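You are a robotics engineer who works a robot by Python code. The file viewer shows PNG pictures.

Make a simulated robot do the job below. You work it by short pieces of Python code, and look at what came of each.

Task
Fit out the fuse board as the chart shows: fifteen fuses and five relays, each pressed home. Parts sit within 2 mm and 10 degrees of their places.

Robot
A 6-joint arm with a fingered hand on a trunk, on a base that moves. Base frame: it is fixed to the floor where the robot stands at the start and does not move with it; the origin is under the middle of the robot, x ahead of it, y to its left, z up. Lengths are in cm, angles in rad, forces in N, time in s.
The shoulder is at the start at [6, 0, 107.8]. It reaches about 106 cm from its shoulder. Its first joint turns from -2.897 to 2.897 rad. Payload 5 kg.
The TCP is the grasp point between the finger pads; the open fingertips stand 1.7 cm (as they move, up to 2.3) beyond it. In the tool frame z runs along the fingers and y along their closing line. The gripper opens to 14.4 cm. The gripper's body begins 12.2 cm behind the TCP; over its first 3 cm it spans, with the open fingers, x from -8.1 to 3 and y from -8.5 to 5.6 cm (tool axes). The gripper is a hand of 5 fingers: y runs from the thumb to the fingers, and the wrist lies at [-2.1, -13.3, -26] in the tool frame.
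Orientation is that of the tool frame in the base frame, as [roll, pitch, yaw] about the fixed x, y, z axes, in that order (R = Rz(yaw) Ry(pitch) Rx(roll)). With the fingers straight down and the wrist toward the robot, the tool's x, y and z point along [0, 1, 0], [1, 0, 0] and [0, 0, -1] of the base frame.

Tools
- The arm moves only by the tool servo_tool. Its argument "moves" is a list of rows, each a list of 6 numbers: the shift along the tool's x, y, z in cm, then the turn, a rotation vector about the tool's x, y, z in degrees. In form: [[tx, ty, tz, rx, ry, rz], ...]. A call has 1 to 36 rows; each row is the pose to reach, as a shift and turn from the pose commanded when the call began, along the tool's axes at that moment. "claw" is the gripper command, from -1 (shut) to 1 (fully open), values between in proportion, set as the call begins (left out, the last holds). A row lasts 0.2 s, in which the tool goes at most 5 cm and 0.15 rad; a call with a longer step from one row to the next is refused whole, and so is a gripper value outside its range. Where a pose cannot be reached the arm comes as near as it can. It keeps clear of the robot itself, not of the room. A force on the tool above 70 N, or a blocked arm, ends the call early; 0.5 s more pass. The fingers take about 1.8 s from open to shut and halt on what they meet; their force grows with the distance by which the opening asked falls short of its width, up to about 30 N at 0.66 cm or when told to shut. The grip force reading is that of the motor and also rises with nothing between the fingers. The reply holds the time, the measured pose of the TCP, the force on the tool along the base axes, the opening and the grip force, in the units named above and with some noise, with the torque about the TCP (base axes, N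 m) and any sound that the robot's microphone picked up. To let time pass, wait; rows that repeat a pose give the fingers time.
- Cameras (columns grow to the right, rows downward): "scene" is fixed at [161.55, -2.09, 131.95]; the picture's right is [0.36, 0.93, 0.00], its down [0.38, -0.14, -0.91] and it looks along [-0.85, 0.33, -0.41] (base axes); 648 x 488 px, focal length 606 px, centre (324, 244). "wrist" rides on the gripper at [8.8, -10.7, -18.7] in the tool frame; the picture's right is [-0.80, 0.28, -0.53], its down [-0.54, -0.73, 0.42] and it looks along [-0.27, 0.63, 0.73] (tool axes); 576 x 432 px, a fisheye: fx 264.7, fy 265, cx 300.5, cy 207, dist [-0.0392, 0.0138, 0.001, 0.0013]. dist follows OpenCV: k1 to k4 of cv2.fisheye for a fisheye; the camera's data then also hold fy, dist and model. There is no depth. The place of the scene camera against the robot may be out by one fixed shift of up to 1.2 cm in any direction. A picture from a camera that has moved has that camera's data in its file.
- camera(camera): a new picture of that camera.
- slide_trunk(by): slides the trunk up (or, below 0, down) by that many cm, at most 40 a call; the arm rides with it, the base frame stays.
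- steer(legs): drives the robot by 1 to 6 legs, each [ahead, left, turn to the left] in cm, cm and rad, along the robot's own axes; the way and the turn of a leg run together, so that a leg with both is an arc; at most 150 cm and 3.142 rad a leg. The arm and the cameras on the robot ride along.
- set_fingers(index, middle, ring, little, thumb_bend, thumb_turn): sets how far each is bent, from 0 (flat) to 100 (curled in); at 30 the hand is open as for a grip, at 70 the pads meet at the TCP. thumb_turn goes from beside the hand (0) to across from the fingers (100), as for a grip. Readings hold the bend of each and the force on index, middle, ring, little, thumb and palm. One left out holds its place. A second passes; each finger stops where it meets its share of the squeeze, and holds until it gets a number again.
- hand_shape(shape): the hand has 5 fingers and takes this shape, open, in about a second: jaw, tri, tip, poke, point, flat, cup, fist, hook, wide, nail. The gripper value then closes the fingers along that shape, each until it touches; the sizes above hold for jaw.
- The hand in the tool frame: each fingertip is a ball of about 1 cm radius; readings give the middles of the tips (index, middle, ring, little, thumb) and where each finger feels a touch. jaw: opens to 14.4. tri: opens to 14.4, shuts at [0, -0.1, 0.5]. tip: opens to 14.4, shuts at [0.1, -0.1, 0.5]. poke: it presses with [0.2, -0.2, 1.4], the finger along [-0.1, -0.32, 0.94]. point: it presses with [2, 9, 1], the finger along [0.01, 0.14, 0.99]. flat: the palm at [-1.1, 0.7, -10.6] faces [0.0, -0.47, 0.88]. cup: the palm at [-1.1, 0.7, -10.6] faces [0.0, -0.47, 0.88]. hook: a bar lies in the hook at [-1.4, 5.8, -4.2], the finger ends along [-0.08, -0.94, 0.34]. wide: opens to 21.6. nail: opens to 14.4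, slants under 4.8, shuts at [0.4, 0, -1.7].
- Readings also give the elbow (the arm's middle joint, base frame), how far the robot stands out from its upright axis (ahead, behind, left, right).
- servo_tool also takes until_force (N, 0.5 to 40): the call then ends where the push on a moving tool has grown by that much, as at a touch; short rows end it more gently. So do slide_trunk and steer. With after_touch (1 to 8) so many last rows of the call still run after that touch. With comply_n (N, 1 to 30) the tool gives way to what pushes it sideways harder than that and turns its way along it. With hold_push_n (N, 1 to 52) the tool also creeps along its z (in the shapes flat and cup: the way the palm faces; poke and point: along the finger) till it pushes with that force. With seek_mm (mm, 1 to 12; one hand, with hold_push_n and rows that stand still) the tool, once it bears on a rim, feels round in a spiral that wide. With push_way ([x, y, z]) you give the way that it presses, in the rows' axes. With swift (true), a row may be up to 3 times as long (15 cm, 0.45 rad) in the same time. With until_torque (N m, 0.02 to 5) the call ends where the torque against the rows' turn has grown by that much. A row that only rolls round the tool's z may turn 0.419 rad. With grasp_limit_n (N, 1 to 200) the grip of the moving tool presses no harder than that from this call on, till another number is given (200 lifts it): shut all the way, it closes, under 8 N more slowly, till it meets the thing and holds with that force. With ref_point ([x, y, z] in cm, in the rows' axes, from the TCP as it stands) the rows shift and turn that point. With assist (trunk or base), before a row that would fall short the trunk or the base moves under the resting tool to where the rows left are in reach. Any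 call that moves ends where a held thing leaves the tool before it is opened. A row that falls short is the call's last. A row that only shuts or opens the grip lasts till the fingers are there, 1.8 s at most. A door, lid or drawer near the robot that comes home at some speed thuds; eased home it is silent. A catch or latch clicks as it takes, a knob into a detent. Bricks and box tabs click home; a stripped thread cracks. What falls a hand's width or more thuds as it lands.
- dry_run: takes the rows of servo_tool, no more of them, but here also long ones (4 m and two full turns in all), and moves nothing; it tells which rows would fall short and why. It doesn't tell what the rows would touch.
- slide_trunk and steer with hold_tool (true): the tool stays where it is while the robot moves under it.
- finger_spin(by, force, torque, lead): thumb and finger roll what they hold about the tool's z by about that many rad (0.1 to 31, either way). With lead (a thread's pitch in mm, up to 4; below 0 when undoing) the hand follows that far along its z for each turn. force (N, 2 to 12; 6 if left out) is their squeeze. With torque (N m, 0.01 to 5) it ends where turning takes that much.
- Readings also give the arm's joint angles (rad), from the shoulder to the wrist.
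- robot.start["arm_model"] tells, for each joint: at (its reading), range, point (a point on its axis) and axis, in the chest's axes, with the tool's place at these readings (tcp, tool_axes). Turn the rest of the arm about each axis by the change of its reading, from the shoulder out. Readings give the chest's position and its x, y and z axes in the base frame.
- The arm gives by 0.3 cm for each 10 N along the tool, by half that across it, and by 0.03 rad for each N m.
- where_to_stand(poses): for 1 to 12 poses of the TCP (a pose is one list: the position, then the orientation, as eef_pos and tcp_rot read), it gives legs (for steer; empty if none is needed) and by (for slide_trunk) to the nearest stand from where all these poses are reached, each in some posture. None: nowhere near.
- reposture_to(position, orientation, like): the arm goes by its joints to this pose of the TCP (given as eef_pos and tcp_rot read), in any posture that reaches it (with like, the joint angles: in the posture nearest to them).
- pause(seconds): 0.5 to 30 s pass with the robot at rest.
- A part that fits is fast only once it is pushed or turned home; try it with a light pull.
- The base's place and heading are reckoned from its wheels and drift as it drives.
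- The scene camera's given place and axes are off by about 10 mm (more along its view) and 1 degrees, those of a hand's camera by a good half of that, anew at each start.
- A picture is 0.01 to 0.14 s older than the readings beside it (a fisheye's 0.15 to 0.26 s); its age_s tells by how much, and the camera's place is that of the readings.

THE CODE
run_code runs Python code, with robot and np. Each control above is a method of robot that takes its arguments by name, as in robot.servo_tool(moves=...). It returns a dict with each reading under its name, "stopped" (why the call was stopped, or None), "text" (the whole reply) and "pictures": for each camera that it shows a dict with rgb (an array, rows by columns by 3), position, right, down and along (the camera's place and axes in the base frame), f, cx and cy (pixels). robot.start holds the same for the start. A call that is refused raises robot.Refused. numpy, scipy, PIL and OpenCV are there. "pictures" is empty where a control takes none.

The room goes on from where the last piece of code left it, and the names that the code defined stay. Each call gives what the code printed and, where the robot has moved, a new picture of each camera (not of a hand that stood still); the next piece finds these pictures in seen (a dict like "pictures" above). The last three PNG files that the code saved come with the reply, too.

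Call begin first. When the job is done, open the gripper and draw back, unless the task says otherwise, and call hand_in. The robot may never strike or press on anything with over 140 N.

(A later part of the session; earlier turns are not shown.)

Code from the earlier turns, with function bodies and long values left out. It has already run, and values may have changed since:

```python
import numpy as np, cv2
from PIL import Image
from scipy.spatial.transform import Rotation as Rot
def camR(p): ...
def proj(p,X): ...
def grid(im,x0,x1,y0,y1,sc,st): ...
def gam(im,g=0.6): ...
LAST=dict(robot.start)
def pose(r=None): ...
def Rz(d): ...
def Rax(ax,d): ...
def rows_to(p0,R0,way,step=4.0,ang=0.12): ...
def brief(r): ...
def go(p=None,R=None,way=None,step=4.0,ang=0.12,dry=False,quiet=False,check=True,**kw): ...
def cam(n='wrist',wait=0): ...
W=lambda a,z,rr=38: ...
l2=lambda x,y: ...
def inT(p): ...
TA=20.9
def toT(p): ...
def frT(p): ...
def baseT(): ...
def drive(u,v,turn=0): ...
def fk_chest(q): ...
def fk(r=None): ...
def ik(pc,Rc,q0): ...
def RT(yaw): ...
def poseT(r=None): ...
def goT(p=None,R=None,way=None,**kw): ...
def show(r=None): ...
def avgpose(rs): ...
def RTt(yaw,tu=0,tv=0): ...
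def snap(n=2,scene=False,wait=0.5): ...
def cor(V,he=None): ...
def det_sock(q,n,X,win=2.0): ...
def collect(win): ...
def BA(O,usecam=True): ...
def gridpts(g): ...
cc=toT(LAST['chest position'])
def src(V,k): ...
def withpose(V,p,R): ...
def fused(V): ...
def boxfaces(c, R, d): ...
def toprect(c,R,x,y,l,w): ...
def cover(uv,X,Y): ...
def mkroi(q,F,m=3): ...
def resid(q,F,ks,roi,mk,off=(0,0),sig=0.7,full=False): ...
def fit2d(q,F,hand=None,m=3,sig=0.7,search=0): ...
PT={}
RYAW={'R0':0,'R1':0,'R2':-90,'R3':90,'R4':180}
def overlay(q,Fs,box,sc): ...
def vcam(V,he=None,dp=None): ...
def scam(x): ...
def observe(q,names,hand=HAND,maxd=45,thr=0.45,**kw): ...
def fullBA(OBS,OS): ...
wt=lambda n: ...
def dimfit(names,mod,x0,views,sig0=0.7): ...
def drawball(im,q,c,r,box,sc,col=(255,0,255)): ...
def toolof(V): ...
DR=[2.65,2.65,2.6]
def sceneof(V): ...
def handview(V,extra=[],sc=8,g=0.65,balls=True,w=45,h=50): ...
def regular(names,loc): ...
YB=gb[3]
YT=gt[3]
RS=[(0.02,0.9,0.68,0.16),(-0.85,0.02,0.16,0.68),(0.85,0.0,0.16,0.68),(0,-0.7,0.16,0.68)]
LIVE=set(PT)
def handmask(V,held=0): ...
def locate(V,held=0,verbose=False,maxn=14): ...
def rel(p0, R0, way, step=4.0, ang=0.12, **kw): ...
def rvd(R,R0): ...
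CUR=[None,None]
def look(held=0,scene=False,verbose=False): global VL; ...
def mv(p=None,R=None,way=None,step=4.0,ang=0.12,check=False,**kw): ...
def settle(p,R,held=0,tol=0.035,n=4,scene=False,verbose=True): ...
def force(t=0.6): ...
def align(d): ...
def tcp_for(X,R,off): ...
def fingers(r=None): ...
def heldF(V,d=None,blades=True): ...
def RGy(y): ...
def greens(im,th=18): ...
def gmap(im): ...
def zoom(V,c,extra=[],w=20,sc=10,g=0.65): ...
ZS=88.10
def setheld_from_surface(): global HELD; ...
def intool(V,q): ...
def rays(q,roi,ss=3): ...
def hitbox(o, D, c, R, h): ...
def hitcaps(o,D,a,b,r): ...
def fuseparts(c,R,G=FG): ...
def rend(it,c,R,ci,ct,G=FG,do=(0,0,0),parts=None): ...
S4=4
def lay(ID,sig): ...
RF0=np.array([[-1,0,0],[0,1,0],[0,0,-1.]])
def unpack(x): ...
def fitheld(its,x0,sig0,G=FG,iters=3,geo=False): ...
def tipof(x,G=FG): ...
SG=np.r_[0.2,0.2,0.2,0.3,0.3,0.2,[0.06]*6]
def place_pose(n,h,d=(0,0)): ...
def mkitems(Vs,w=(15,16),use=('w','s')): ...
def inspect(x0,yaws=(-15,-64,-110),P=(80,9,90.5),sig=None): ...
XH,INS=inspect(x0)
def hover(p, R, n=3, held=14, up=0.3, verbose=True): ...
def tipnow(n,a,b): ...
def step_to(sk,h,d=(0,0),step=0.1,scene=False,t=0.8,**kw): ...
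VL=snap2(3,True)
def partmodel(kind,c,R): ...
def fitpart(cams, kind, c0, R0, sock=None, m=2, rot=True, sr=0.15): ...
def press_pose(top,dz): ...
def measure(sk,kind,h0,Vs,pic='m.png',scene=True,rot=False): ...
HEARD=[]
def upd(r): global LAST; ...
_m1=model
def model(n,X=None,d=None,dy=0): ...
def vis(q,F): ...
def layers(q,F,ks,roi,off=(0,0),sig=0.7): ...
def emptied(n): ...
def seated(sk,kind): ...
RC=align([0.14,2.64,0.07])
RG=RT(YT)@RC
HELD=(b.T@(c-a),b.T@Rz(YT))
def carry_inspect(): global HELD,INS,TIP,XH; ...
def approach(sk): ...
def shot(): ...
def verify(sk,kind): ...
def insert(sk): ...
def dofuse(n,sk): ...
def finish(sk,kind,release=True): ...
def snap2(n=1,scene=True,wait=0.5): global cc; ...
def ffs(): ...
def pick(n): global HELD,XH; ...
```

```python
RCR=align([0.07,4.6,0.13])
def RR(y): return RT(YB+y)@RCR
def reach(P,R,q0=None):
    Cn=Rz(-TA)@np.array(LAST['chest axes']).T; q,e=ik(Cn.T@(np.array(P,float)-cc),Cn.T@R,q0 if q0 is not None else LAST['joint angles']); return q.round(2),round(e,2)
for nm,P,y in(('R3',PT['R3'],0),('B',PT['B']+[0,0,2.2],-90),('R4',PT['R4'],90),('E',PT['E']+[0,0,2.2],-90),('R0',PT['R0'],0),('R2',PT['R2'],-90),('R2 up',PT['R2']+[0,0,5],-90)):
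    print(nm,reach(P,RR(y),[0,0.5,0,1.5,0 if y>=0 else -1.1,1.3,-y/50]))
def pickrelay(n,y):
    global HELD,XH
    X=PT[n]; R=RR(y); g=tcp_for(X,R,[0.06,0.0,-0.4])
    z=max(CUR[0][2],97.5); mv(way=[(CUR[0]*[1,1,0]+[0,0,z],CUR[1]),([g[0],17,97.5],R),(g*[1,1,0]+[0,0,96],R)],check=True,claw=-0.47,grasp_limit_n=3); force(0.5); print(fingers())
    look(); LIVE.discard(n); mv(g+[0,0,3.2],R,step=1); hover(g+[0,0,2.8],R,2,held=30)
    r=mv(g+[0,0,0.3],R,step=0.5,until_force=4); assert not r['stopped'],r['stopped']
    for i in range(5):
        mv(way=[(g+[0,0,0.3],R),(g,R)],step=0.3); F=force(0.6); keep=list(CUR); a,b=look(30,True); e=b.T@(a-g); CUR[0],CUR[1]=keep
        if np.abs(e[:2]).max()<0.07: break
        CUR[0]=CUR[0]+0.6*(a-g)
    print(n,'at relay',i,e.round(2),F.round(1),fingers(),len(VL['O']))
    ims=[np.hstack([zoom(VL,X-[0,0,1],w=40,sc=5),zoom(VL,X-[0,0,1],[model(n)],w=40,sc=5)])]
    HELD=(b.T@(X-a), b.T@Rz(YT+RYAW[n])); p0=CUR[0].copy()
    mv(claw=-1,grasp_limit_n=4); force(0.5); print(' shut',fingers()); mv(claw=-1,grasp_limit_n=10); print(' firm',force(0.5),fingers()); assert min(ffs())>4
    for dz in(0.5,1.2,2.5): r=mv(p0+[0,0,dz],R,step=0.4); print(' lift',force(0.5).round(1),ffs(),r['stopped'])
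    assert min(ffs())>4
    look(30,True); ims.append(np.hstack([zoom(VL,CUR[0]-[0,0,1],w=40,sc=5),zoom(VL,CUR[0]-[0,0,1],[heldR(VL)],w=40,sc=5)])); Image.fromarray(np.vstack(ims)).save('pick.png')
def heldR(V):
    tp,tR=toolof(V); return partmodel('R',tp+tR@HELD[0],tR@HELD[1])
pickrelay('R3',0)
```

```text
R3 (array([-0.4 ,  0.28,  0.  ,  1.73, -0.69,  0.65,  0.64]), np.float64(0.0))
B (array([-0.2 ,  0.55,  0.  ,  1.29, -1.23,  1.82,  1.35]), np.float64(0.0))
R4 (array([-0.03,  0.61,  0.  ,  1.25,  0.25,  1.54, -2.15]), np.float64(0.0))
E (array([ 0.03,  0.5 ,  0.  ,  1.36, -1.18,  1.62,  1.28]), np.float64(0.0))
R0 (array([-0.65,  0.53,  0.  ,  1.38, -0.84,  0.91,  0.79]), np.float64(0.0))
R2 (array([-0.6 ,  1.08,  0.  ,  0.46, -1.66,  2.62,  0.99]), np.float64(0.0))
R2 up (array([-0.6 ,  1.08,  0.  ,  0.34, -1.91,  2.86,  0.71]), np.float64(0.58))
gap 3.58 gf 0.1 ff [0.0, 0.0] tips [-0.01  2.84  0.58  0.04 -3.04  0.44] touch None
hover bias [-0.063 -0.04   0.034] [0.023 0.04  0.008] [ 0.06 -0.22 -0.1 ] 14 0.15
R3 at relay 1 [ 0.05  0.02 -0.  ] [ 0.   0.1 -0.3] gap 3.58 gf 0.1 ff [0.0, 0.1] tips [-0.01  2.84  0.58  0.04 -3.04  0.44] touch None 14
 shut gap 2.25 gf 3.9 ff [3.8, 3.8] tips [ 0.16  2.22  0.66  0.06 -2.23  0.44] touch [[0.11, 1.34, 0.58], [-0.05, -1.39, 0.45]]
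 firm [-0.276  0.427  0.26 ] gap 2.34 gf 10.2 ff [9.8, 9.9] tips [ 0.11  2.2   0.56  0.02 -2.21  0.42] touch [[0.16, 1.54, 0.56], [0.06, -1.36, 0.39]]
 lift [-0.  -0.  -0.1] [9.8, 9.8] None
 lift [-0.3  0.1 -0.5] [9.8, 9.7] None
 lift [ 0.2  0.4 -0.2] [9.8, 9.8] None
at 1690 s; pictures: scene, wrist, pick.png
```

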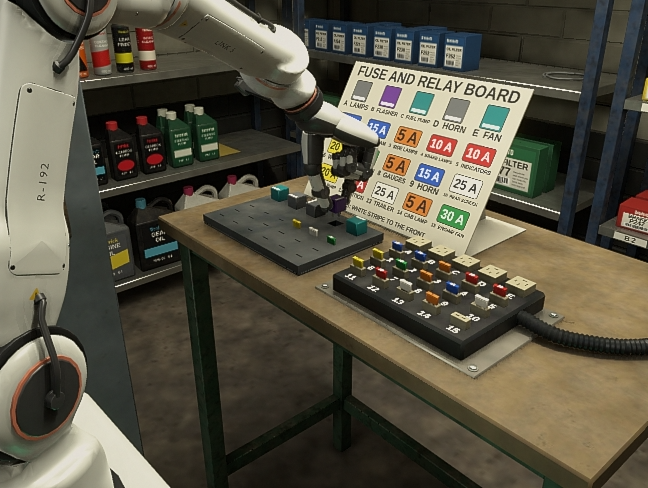

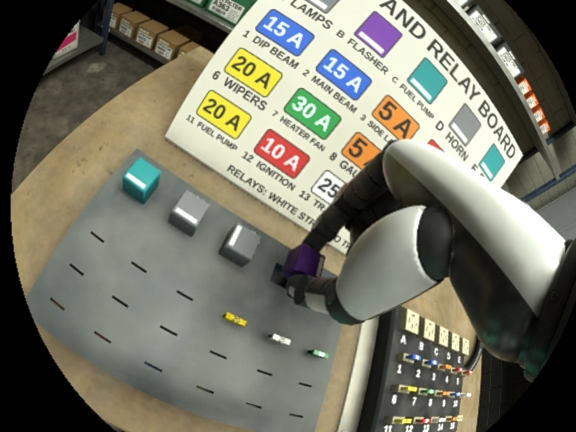

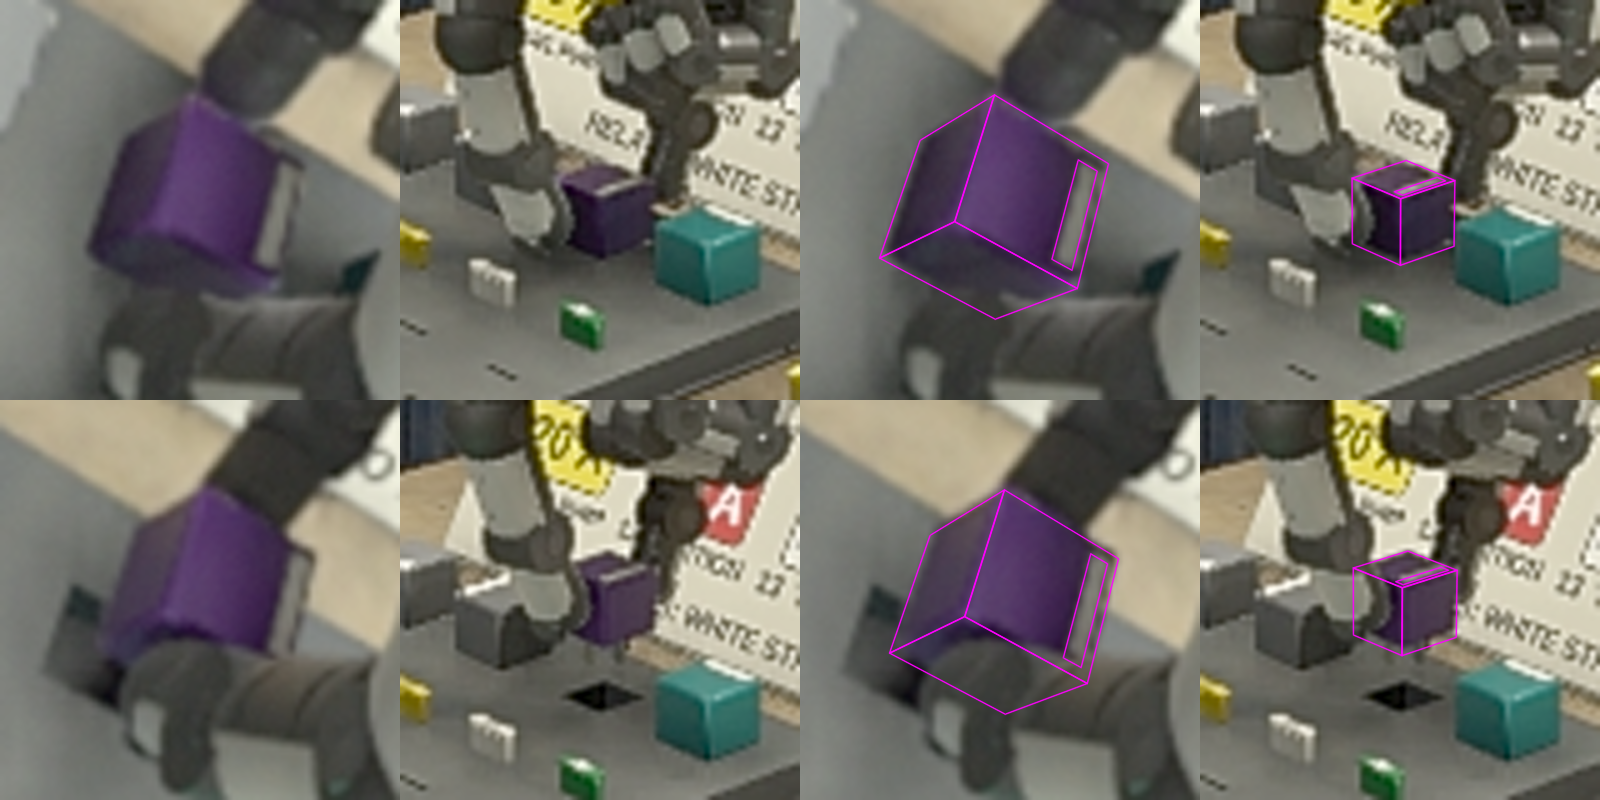

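```python
import inspect as _insp, time
force(0.5); print(fingers()); look(30,True,True); print(CUR[0], rvd(CUR[1],RR(0)))
Image.fromarray(VL['scene'].astype(np.uint8)).resize((1296,976),Image.BICUBIC).save('a.png')
Image.fromarray(vcam(VL)['rgb'].astype(np.uint8)).resize((1152,864),Image.BICUBIC).save('b.png')
Image.fromarray(np.vstack([zoom(VL,CUR[0]-[0,0,1],w=40,sc=6),zoom(VL,CUR[0]-[0,0,1],[heldR(VL)],w=40,sc=6)])).save('c.png')
print(RCR, RC)
```

```text
gap 2.34 gf 9.7 ff [9.8, 9.7] tips [ 0.11  2.2   0.56  0.02 -2.21  0.42] touch [[0.13, 1.54, 0.45], [0.04, -1.29, 0.33]]
n 14 rms 0.18 dp [-0.017  0.039 -0.009] [ 0.01  -0.003 -0.011]
[29.607 24.524 92.735] [ 0.035 -0.215 -0.128]
[[ 1.    -0.015 -0.   ]
 [ 0.015  0.999  0.028]
 [-0.    -0.028  1.   ]] [[ 0.999 -0.053 -0.001]
 [ 0.053  0.998  0.026]
 [-0.001 -0.026  1.   ]]
at 1691 s; pictures: scene, wrist, a.png, b.png, c.png
```

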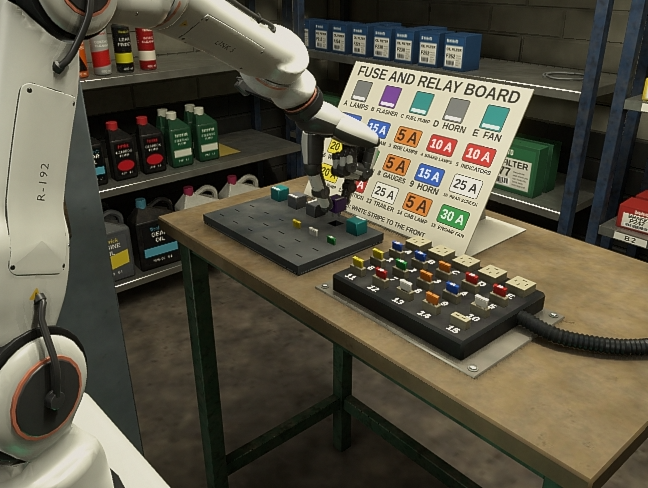

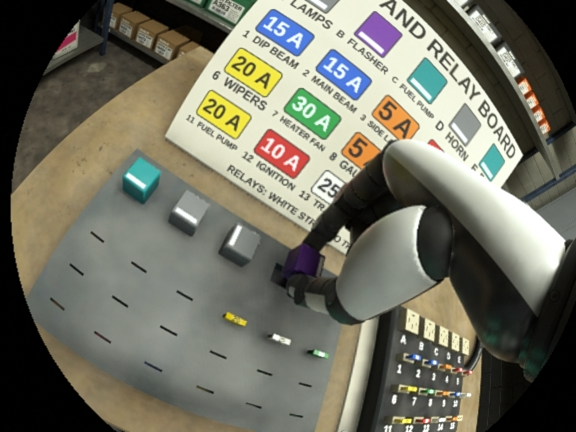

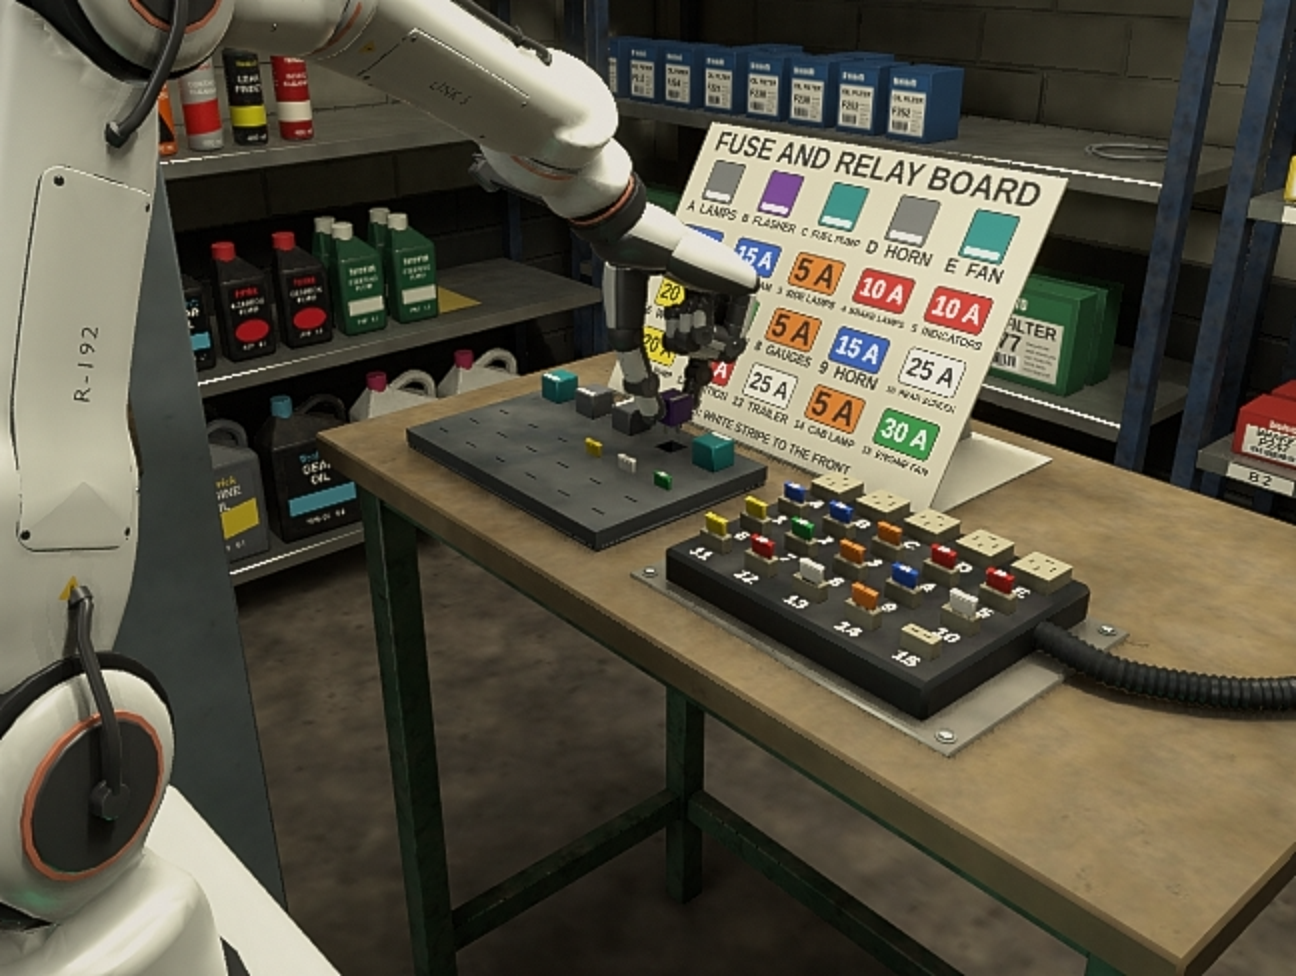

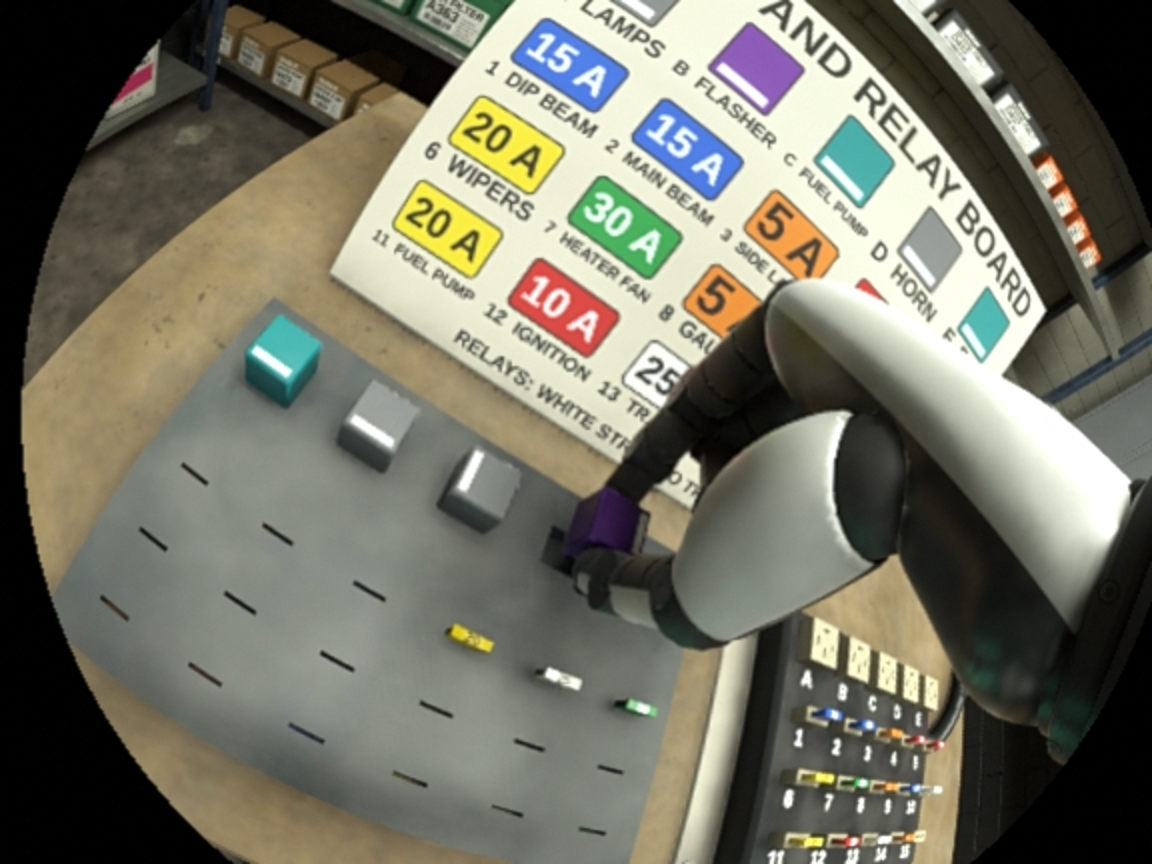

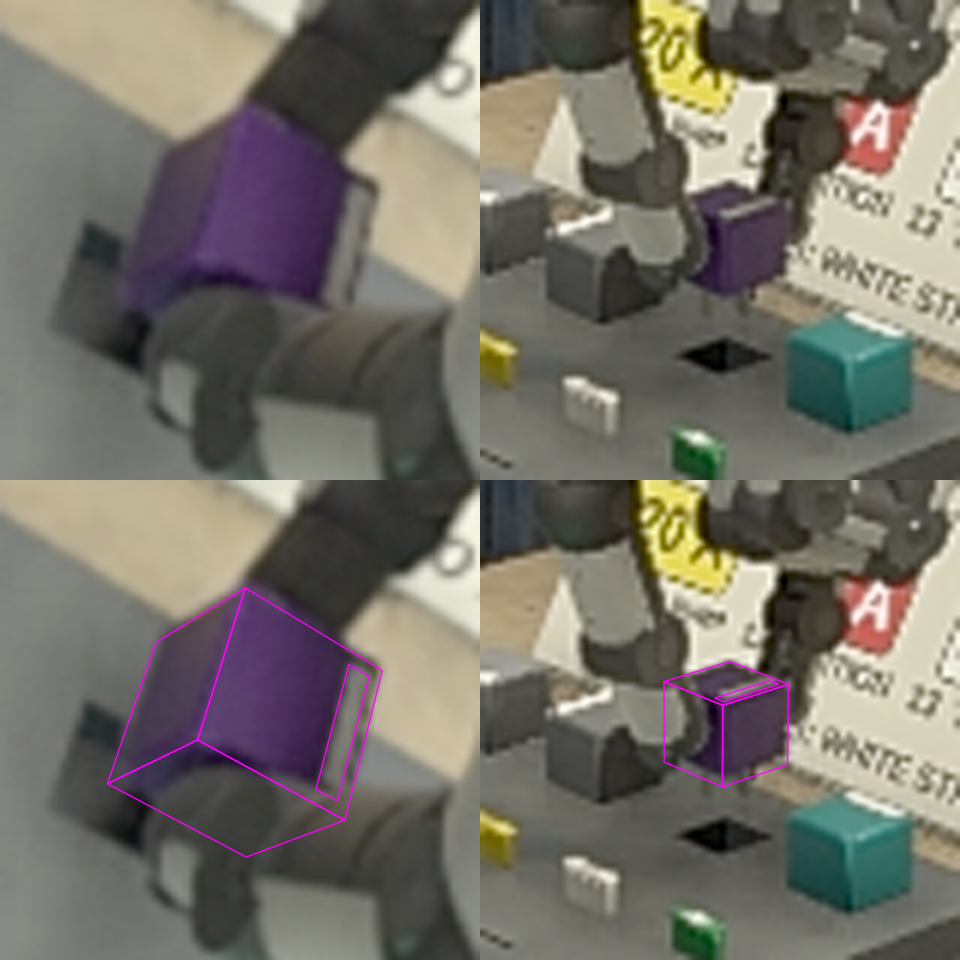

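```python
r=mv(way=[(CUR[0]*[1,1,0]+[0,0,96],CUR[1]),([33,18,97.5],RR(0)),([48,14,97.5],RR(0)),([72,12,97.5],RR(-10)),([80,9,96],RR(-15))],step=2.5,check=True); print(r['stopped'],fingers())
RV=[]
for y in(-15,-64,-100):
    mv([80,9,93],RR(y),check=True); V=snap2(2,True); CUR[0],CUR[1]=locate(V,30); RV.append(V); print(y,CUR[0].round(2),len(V['O']),ffs())
Image.fromarray(np.vstack([np.hstack([zoom(V,toolof(V)[0]-[0,0,1],e(V),w=36,sc=5) for V in RV]) for e in(lambda V:[],lambda V:[heldR(V)])])).save('a.png')
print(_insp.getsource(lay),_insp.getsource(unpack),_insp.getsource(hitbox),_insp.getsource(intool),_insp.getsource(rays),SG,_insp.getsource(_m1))
```

```text
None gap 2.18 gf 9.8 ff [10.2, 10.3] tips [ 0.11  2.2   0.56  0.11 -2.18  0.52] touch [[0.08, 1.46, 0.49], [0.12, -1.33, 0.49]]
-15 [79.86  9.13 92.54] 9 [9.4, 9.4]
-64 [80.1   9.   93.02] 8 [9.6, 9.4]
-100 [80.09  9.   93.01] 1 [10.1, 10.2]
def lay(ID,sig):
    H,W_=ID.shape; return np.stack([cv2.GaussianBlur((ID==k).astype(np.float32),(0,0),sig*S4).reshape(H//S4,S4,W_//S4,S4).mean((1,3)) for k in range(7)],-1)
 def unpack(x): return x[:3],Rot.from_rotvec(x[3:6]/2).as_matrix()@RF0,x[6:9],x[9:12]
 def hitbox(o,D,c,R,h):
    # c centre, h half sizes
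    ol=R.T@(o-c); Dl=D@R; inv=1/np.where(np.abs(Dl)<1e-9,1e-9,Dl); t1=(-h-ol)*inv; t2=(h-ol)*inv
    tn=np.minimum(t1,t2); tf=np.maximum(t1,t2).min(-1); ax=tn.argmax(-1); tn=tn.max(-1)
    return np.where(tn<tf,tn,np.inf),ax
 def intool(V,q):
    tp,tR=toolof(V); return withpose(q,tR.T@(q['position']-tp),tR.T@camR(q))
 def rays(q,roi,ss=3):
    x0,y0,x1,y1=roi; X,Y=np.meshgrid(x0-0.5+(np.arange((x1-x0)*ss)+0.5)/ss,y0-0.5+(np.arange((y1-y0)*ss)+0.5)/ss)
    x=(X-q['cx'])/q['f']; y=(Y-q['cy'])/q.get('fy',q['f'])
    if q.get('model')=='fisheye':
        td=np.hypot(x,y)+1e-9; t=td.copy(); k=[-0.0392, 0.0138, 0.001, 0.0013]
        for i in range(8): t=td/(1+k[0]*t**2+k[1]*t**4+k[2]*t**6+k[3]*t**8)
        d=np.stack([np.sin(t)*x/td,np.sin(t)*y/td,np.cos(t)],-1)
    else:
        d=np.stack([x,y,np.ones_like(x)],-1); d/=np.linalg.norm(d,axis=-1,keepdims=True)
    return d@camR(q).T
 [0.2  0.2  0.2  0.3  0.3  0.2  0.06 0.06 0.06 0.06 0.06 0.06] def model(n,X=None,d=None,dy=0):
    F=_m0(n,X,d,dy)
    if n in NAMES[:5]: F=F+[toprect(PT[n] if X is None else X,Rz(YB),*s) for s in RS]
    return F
at 1707 s; pictures: scene, wrist
```

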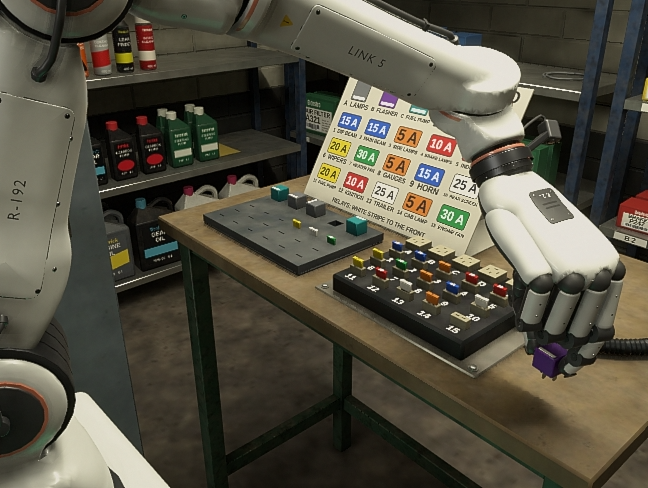

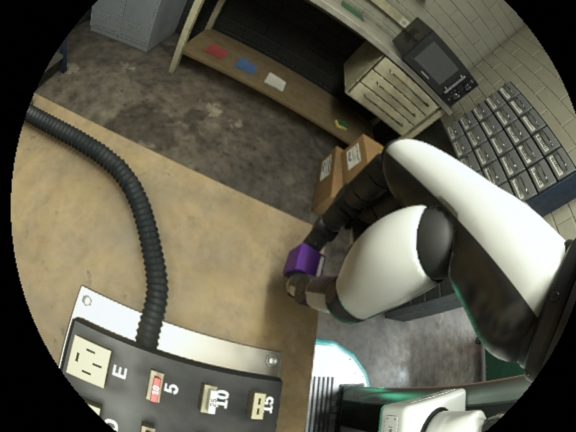

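```python
Image.fromarray(np.vstack([np.hstack([zoom(V,toolof(V)[0]-[0,0,1],e(V),w=32,sc=5) for e in(lambda V:[],lambda V:[heldR(V)])]) for V in RV])).save('rv.png')
print(RS,RF0,S4)
```

```text
[(0.02, 0.9, 0.68, 0.16), (-0.85, 0.02, 0.16, 0.68), (0.85, 0.0, 0.16, 0.68), (0, -0.7, 0.16, 0.68)] [[-1.  0.  0.]
 [ 0.  1.  0.]
 [ 0.  0. -1.]] 4
at 1707 s; pictures: rv.png
```

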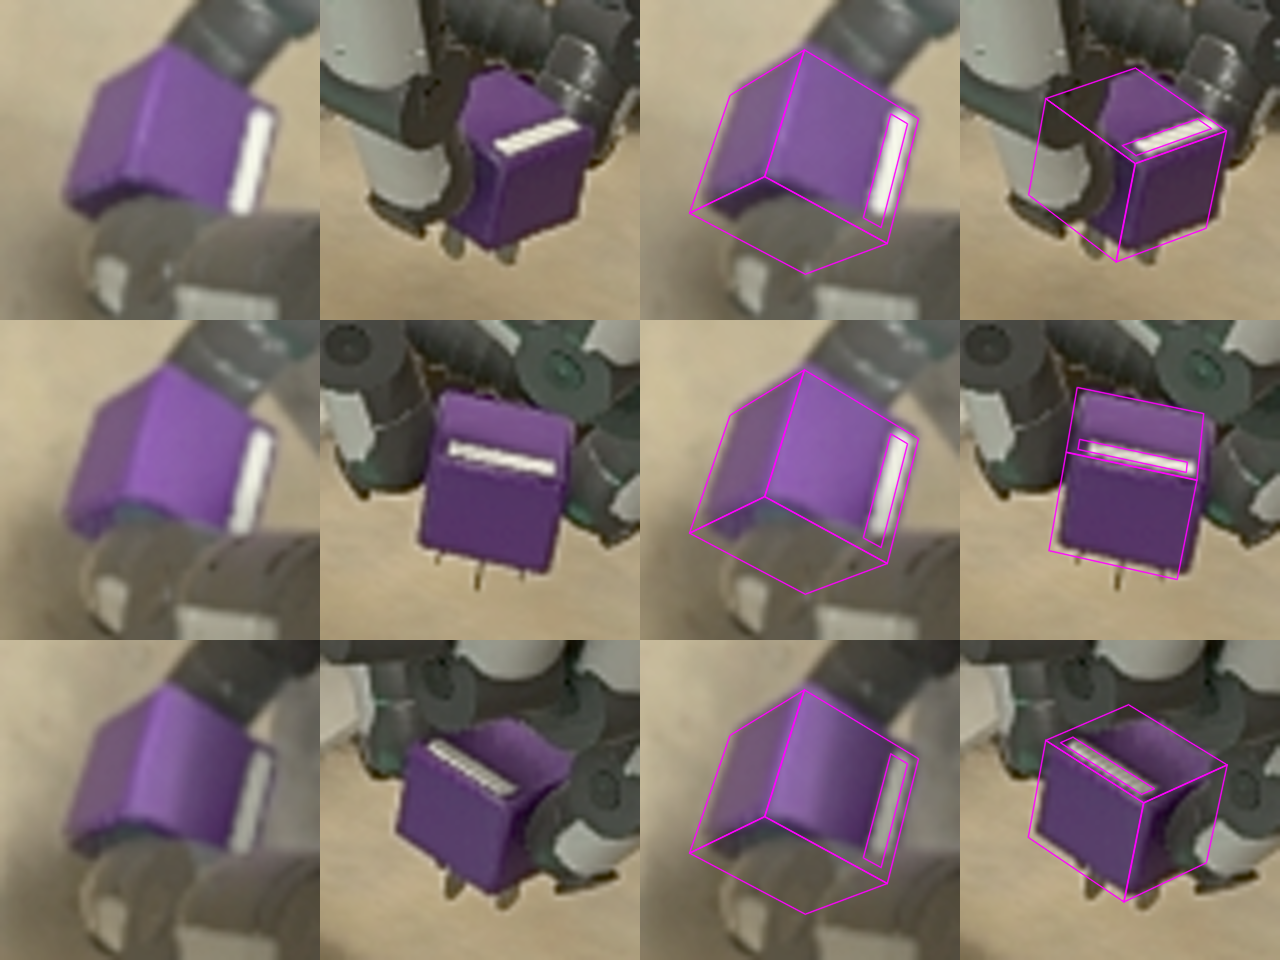

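```python
GR=dict(L=2.6,W=2.6,H=2.45,sy=-0.92,sl=2.1,sw=0.4,bl=1.1)
BL=[(0,0.85,0.3,0.04),(-0.85,0,0.04,0.3),(0.85,0,0.04,0.3),(0,-0.75,0.04,0.3)]
def hitrbox(o,D,c,R,h,rr=0.12):
    # box with chamfered edges: the intersection of three slabs and six diagonal slabs
    t,ax=hitbox(o,D,c,R,h); ol=R.T@(o-c); Dl=D@R
    N=[np.eye(3)[i] for i in range(3)]; Hh=list(h)
    for i,j in((0,1),(0,2),(1,2)):
        for s in(1,-1):
            n=np.zeros(3); n[i]=1; n[j]=s; N.append(n); Hh.append(h[i]+h[j]-rr)
    N=np.array(N); Hh=np.array(Hh); d=Dl@N.T; inv=1/np.where(np.abs(d)<1e-9,1e-9,d); oo=N@ol
    t1=(-Hh-oo)*inv; t2=(Hh-oo)*inv; tn=np.minimum(t1,t2).max(-1); tf=np.maximum(t1,t2).min(-1)
    return np.where(tn<tf,tn,np.inf),ax
def rendR(it,c,R,ci,ct,G,do):
    o=it['o']+do; D=it['D']; T=np.full(D.shape[:2],np.inf); ID=np.zeros(D.shape[:2],int)
    for k,(a,dr,r) in enumerate(((ci,[0,1.3,-2.7],0.9),(ct,[0,-1.0,-2.8],1.06))):
        t=hitcaps(o,D,a,a+dr,r); m=t<T; T[m]=t[m]; ID[m]=1+k
    t,ax=hitrbox(o,D,c+R@[0,0,-G['H']/2],R,np.array([G['L'],G['W'],G['H']])/2); m=t<T; T[m]=t[m]; ID[m]=3+ax[m]
    t,ax=hitbox(o,D,c+R@[0,G['sy'],0],R,np.array([G['sl']/2,G['sw']/2,0.015])); m=t<T; T[m]=t[m]; ID[m]=6
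    for x,y,a,b in BL:
        t,ax=hitbox(o,D,c+R@[x,y,-G['H']-G['bl']/2],R,np.array([a,b,G['bl']/2])); m=t<T; T[m]=t[m]; ID[m]=7
    return ID
S3=3
def layR(ID,sig):
    H,W_=ID.shape; return np.stack([cv2.GaussianBlur((ID==k).astype(np.float32),(0,0),sig*S3).reshape(H//S3,S3,W_//S3,S3).mean((1,3)) for k in range(8)],-1)
def itemsR(Vs,kinds):
    its=[]
    for V,kind in zip(Vs,kinds):
        q=intool(V,vcam(V) if kind=='w' else sceneof(V)); k=proj(q,[0,0,0.6 if kind=='w' else 1.2])[0].astype(int); ww=29 if kind=='w' else 27; roi=(k[0]-ww,k[1]-ww,k[0]+ww,k[1]+ww)
        its.append(dict(q=q,kind=kind,roi=roi,o=q['position'],D=rays(q,roi,S3),I=q['rgb'][roi[1]:roi[3],roi[0]:roi[2]].astype(float),sig=0.85 if kind=='w' else 0.55))
    return its
def fitR(its,H0,G=GR,geo=False,iters=3,so=(0,0),ssig=0.15):
    T=np.array(LAST['fingertips']); keys=list(G); n=len(its)
    x=np.r_[H0[0],0,0,0,T[0],T[4],so,np.zeros(2*n),[G[k] for k in keys]]; xp=x.copy()
    sg=np.r_[[0.15]*3,[0.15]*3,[0.1]*6,ssig,ssig,[0.03]*(2*n),[0.15]*len(keys)]; free=list(range(len(x) if geo else 14+2*n))
    def un(x): return x[:3],Rot.from_rotvec(x[3:6]/2).as_matrix()@H0[1],x[6:9],x[9:12]
    def one(x,j,full=False):
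        it=its[j]; GG=dict(zip(keys,x[-len(keys):])); s=it['kind']=='s'
        oo=(x[14+2*j:16+2*j]+x[12:14]) if s else x[14+2*j:16+2*j]*0.1
        L=layR(rendR(it,*un(x),GG,it['q']['right']*oo[0]+it['q']['down']*oo[1]),it['sig'])
        if full=='mask':
            f=L[...,3:].sum(-1)>0.25; it['mk']=cv2.dilate(f.astype(np.uint8),cv2.getStructuringElement(cv2.MORPH_ELLIPSE,(5,5)))>0
        H,W_=L.shape[:2]; X,Y=np.meshgrid(np.linspace(-1,1,W_),np.linspace(-1,1,H))
        L=np.concatenate([L]+[L[...,[0,5]]*z[...,None] for z in(X,Y)],-1)
        A=L[it['mk']]; I=it['I'][it['mk']]; mu=I.mean(0); col=np.linalg.solve(A.T@A+0.05*np.eye(A.shape[1]),A.T@(I-mu))
        if full: return L@col+mu
        return ((A@col+mu-I)/12).ravel()*0.3
    for k in range(iters):
        for j in range(n): one(x,j,'mask')
        for kk in range(3):
            r=[one(x,j) for j in range(n)]; r0=np.concatenate(r); J=np.zeros((len(r0),len(x))); ofs=np.r_[0,np.cumsum([len(a) for a in r])]
            for i in free:
                h=0.03; d=np.zeros(len(x)); d[i]=h
                for j in range(n):
                    if 14<=i<14+2*n and (i-14)//2!=j: continue
                    J[ofs[j]:ofs[j+1],i]=(one(x+d,j)-one(x-d,j))/(2*h)
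            w=1/np.sqrt(1+(r0/0.5)**2); Hh=J.T@(J*w[:,None])+np.diag(1/sg**2); dx=-np.linalg.solve(Hh,J.T@(w*r0)+(x-xp)/sg**2); x=x+np.clip(dx,-0.12,0.12)
            if np.abs(dx).max()<0.005: break
        if kk==0: break
    pics=[np.vstack([it['I'],np.where(it['mk'][...,None],one(x,j,True),it['I']*0.4)]) for j,it in enumerate(its)]
    Image.fromarray(np.hstack([cv2.resize(gam(np.clip(p,0,255),0.7),(280,560),interpolation=cv2.INTER_CUBIC) for p in pics])).save('held.png')
    c,R,_,_=un(x); GG=dict(zip(keys,x[-len(keys):].round(3)))
    print('relay top',c.round(3),'turn',np.degrees(x[3:6]/2).round(2),'tips',x[6:12].round(2),'scene ofs',x[12:14].round(2),x[14:14+2*n].round(2),GG if geo else '')
    return (c.copy(),R),GG,x
t0=time.time(); HELD0=HELD
its=itemsR([RV[0],RV[1]]+RV,'wwsss'); H1,G1,x1=fitR(its,HELD,geo=True); print(time.time()-t0, H1[1])
```

```text
relay top [ 0.028  0.166 -0.418] turn [-0.16 -0.91 -0.66] tips [ 0.03  2.22  0.56 -0.09 -2.1   0.25] scene ofs [ 0.01 -0.03] [-0.01 -0.01 -0.01 -0.02 -0.04 -0.01  0.   -0.02  0.04  0.03] {'L': np.float64(2.732), 'W': np.float64(2.73), 'H': np.float64(2.465), 'sy': np.float64(-0.977), 'sl': np.float64(2.108), 'sw': np.float64(0.405), 'bl': np.float64(1.033)}
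117.60761523246765 [[ 0.028  1.     0.013]
 [ 0.999 -0.028  0.026]
 [ 0.027  0.012 -1.   ]]
at 1707 s; pictures: held.png
```

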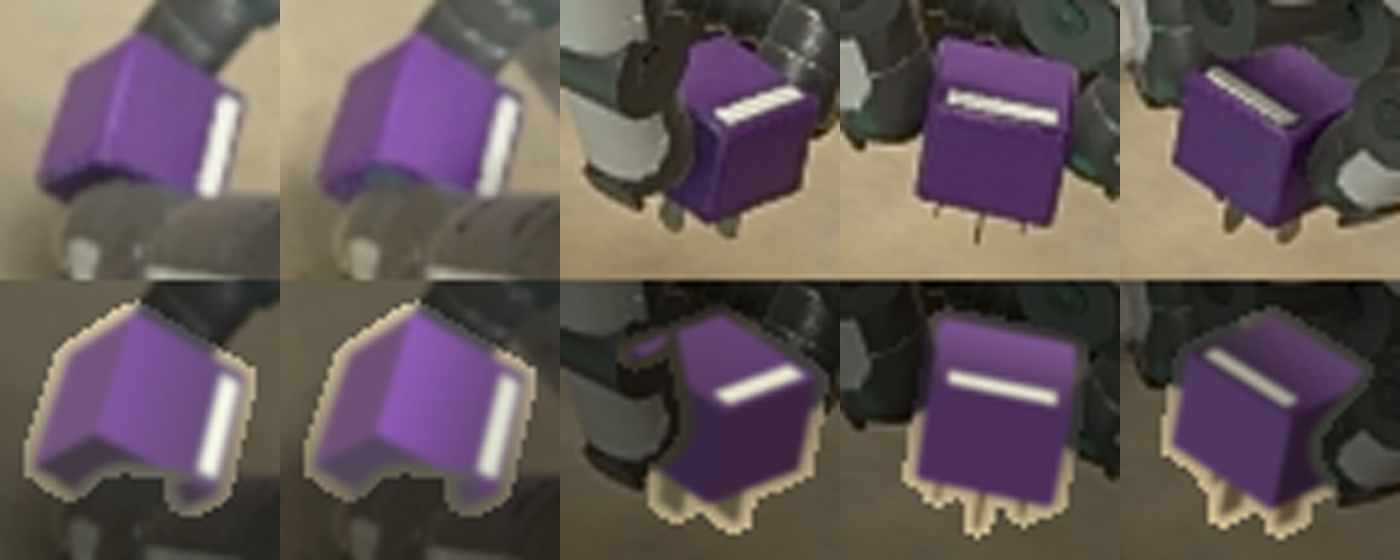

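```python
GR.update(L=2.73,W=2.73,H=2.47,sy=-0.977,sl=2.11,sw=0.405,bl=1.05); DR[:]=[2.7,2.7,2.47]
HELD=(H1[0]-[0,0.02,0],H1[1]); TIP=HELD[0]+HELD[1]@[0,0,-3.54]; print(TIP)
def approachR(sk):
    LIVE.discard(sk); p,R=place_pose(sk,3.0); 
    r=mv(way=[(CUR[0]*[1,1,0]+[0,0,98],CUR[1]),([74,12,98.5],R),([p[0],18,98.5],R),(p+[0,0,1.0],R),(p,R)],step=2.5,check=True)
    assert min(ffs())>4,'lost'
    look(30,True,True); print(CUR[0]-p,fingers())
    p,R=place_pose(sk,0.7); hover(p,R,3,held=30); keep=list(CUR); look(30,True); CUR[0],CUR[1]=keep
    Image.fromarray(np.vstack([zoom(VL,PT[sk]+[0,0,1.5],e,w=40,sc=6) for e in([],[heldR(VL),model(sk)])])).save('app.png')
approachR('B')
```

```text
[-0.016  0.053  3.12 ]
n 2 rms 0.13 dp [ 0.029  0.023 -0.077] [ 0.01  -0.009 -0.017]
[-0.022  0.081 -0.118] gap 2.39 gf 9.6 ff [9.5, 9.5] tips [ 0.03  2.26  0.57 -0.08 -2.19  0.42] touch [[0.0, 1.51, 0.53], [0.01, -1.27, 0.45]]
hover bias [-0.034  0.004  0.021] [0.025 0.034 0.046] [ 0.08 -0.21  0.19] 2 0.15
at 1717 s; pictures: scene, wrist, app.png
```

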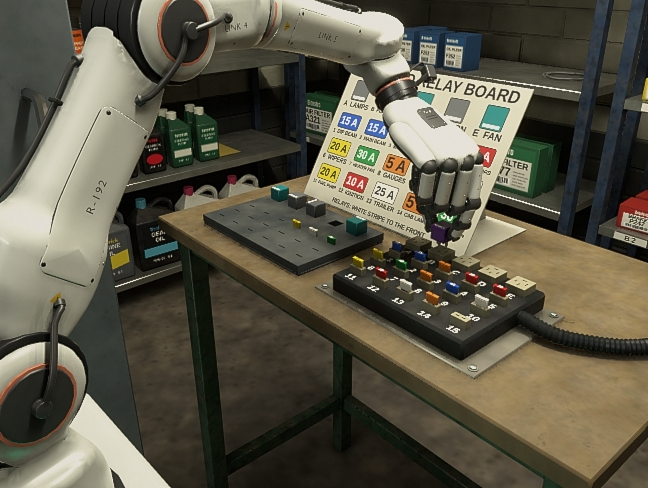

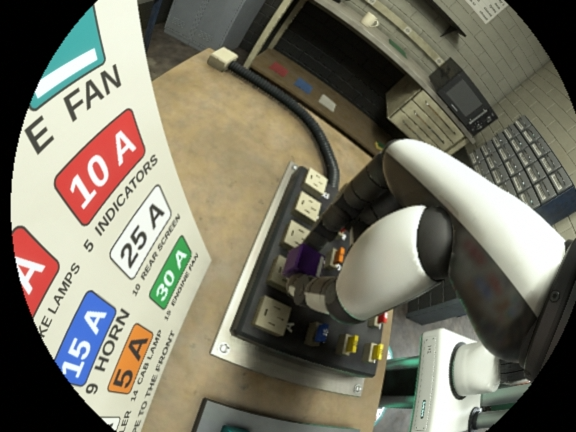

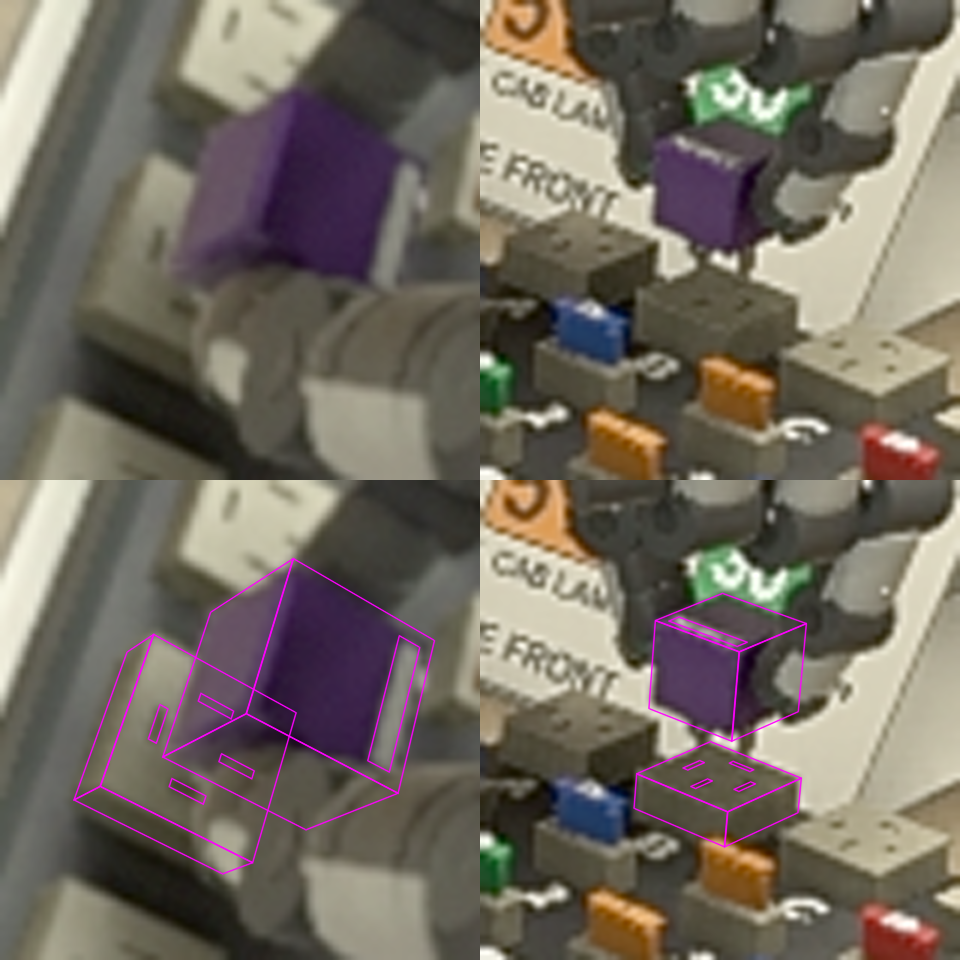

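```python
def stR(sk,h,d=(0,0),scene=False):
    p,R=place_pose(sk,h,d); r=mv(p,R,step=0.15); F=force(0.6); keep=list(CUR); a,b=look(30,scene); CUR[0],CUR[1]=keep; t=tipnow(sk,a,b)
    print('  h %.2f'%h,t.round(2),F.round(1),ffs(),len(VL['O']),r['stopped'] or ''); return F,t
def picR(sk,name='app.png'):
    keep=list(CUR); look(30,True); CUR[0],CUR[1]=keep
    Image.fromarray(np.vstack([zoom(VL,PT[sk]+[0,0,1.5],e,w=40,sc=6,g=0.55) for e in([],[heldR(VL),model(sk)])])).save(name)
for h in(0.35,0.2,0.06,-0.08,-0.22,-0.36,-0.5):
    F,t=stR('B',h)
    if F[2]>2.5: break
picR('B'); print(fingers())
```

```text
h 0.35 [-0.04  0.    0.43] [-0.3 -0.1 -0.1] [9.0, 9.0] 2 
  h 0.20 [0.04 0.   0.27] [ 0.3 -0.2 -0.6] [9.6, 9.6] 2 
  h 0.06 [ 0.03 -0.03  0.06] [-0.  -0.1 -0.4] [9.6, 9.6] 2 
  h -0.08 [-0.   -0.03 -0.07] [ 0.4 -0.1 -0. ] [9.8, 9.6] 2 
  h -0.22 [ 0.01 -0.01 -0.15] [ 0.4 -0.2  0.8] [9.9, 9.9] 2 
  h -0.36 [ 0.04  0.02 -0.24] [-0.1 -0.2  2.7] [9.8, 10.0] 2 
gap 2.19 gf 9.8 ff [9.9, 10.1] tips [ 0.03  2.26  0.57 -0.06 -2.18  0.46] touch [[-0.06, 1.51, 0.46], [0.01, -1.37, 0.47]]
at 1728 s; pictures: scene, wrist, app.png
```

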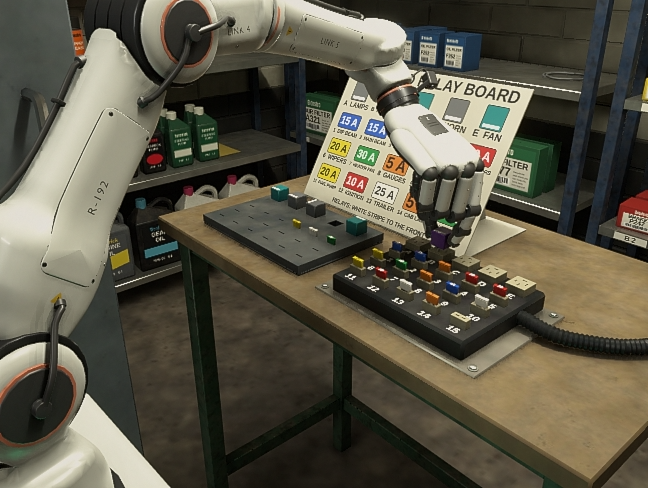

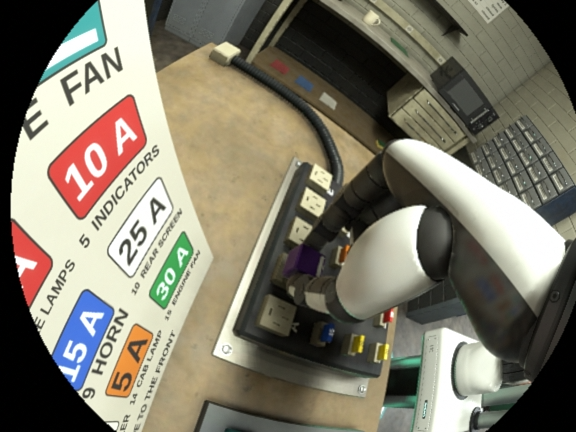

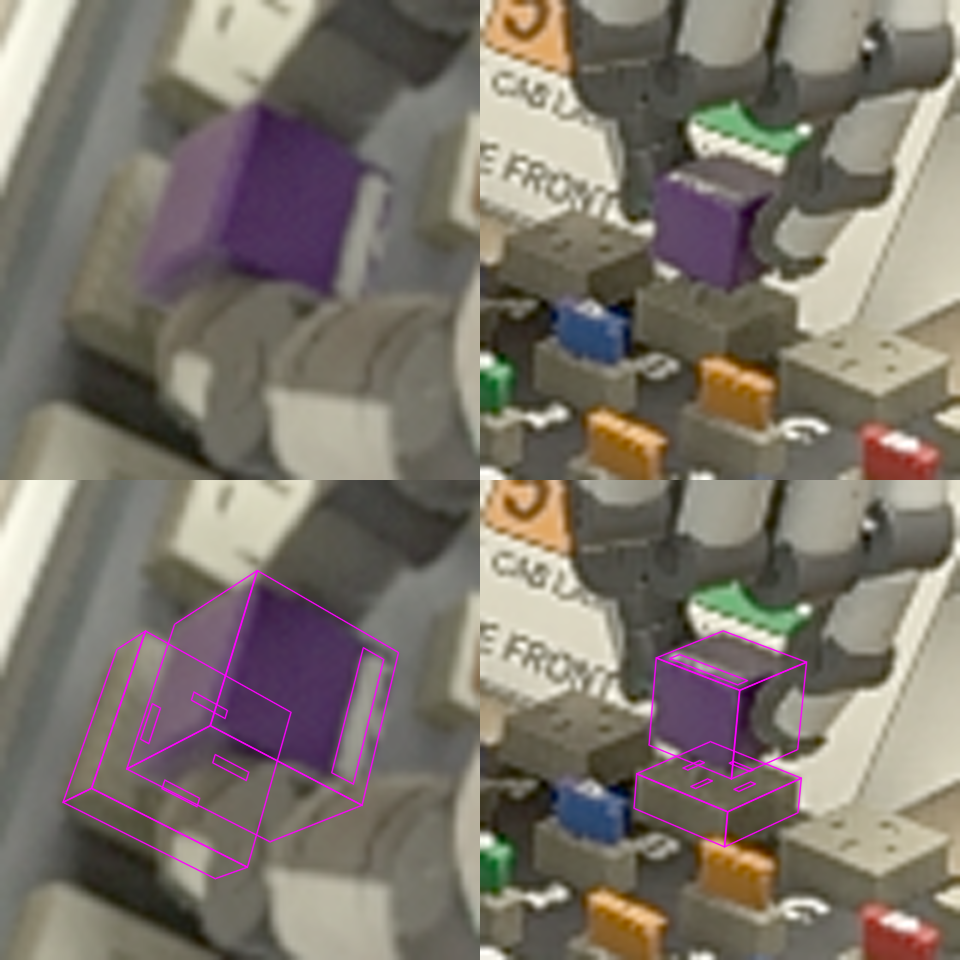

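```python
mv(claw=-1,grasp_limit_n=20); print(force(0.5).round(1),fingers()); n0=len(HEARD)
for h in np.arange(-0.55,-1.75,-0.17):
    F,t=stR('B',h)
    if len(HEARD)>n0 or F[2]>17: break
picR('B'); print(fingers())
```

```text
[-0.4 -0.3  2.3] gap 2.17 gf 19.8 ff [18.7, 18.6] tips [ 0.01  2.22  0.71  0.02 -2.12  0.4 ] touch [[-0.08, 1.54, 0.57], [-0.03, -1.3, 0.43]]
  h -0.55 [ 0.    0.01 -0.37] [0.6 0.  5. ] [19.5, 18.7] 2 
  h -0.72 [ 0.02  0.06 -0.4 ] [ 0.6 -0.3  5.5] [19.6, 19.0] 2 
  h -0.89 [ 0.03  0.09 -0.52] [-0.1 -0.4  7.6] [19.6, 19.9] 2 
  h -1.06 [ 0.05  0.04 -0.58] [-0.6 -0.2  9.1] [19.9, 20.4] 2 
  h -1.23 [ 0.01  0.05 -0.77] [ 1. -1. 17.] [22.5, 21.6] 2 
  heard snap 1739.0
  h -1.40 [-0.03  0.   -1.16] [ 1.2 -0.6 14.3] [22.5, 21.3] 1 
gap 2.21 gf 20.1 ff [22.5, 21.4] tips [ 0.01  2.22  0.71  0.02 -2.12  0.4 ] touch [[0.08, 1.46, 0.56], [-0.01, -1.32, 0.38]]
at 1741 s; pictures: scene, wrist, app.png
```

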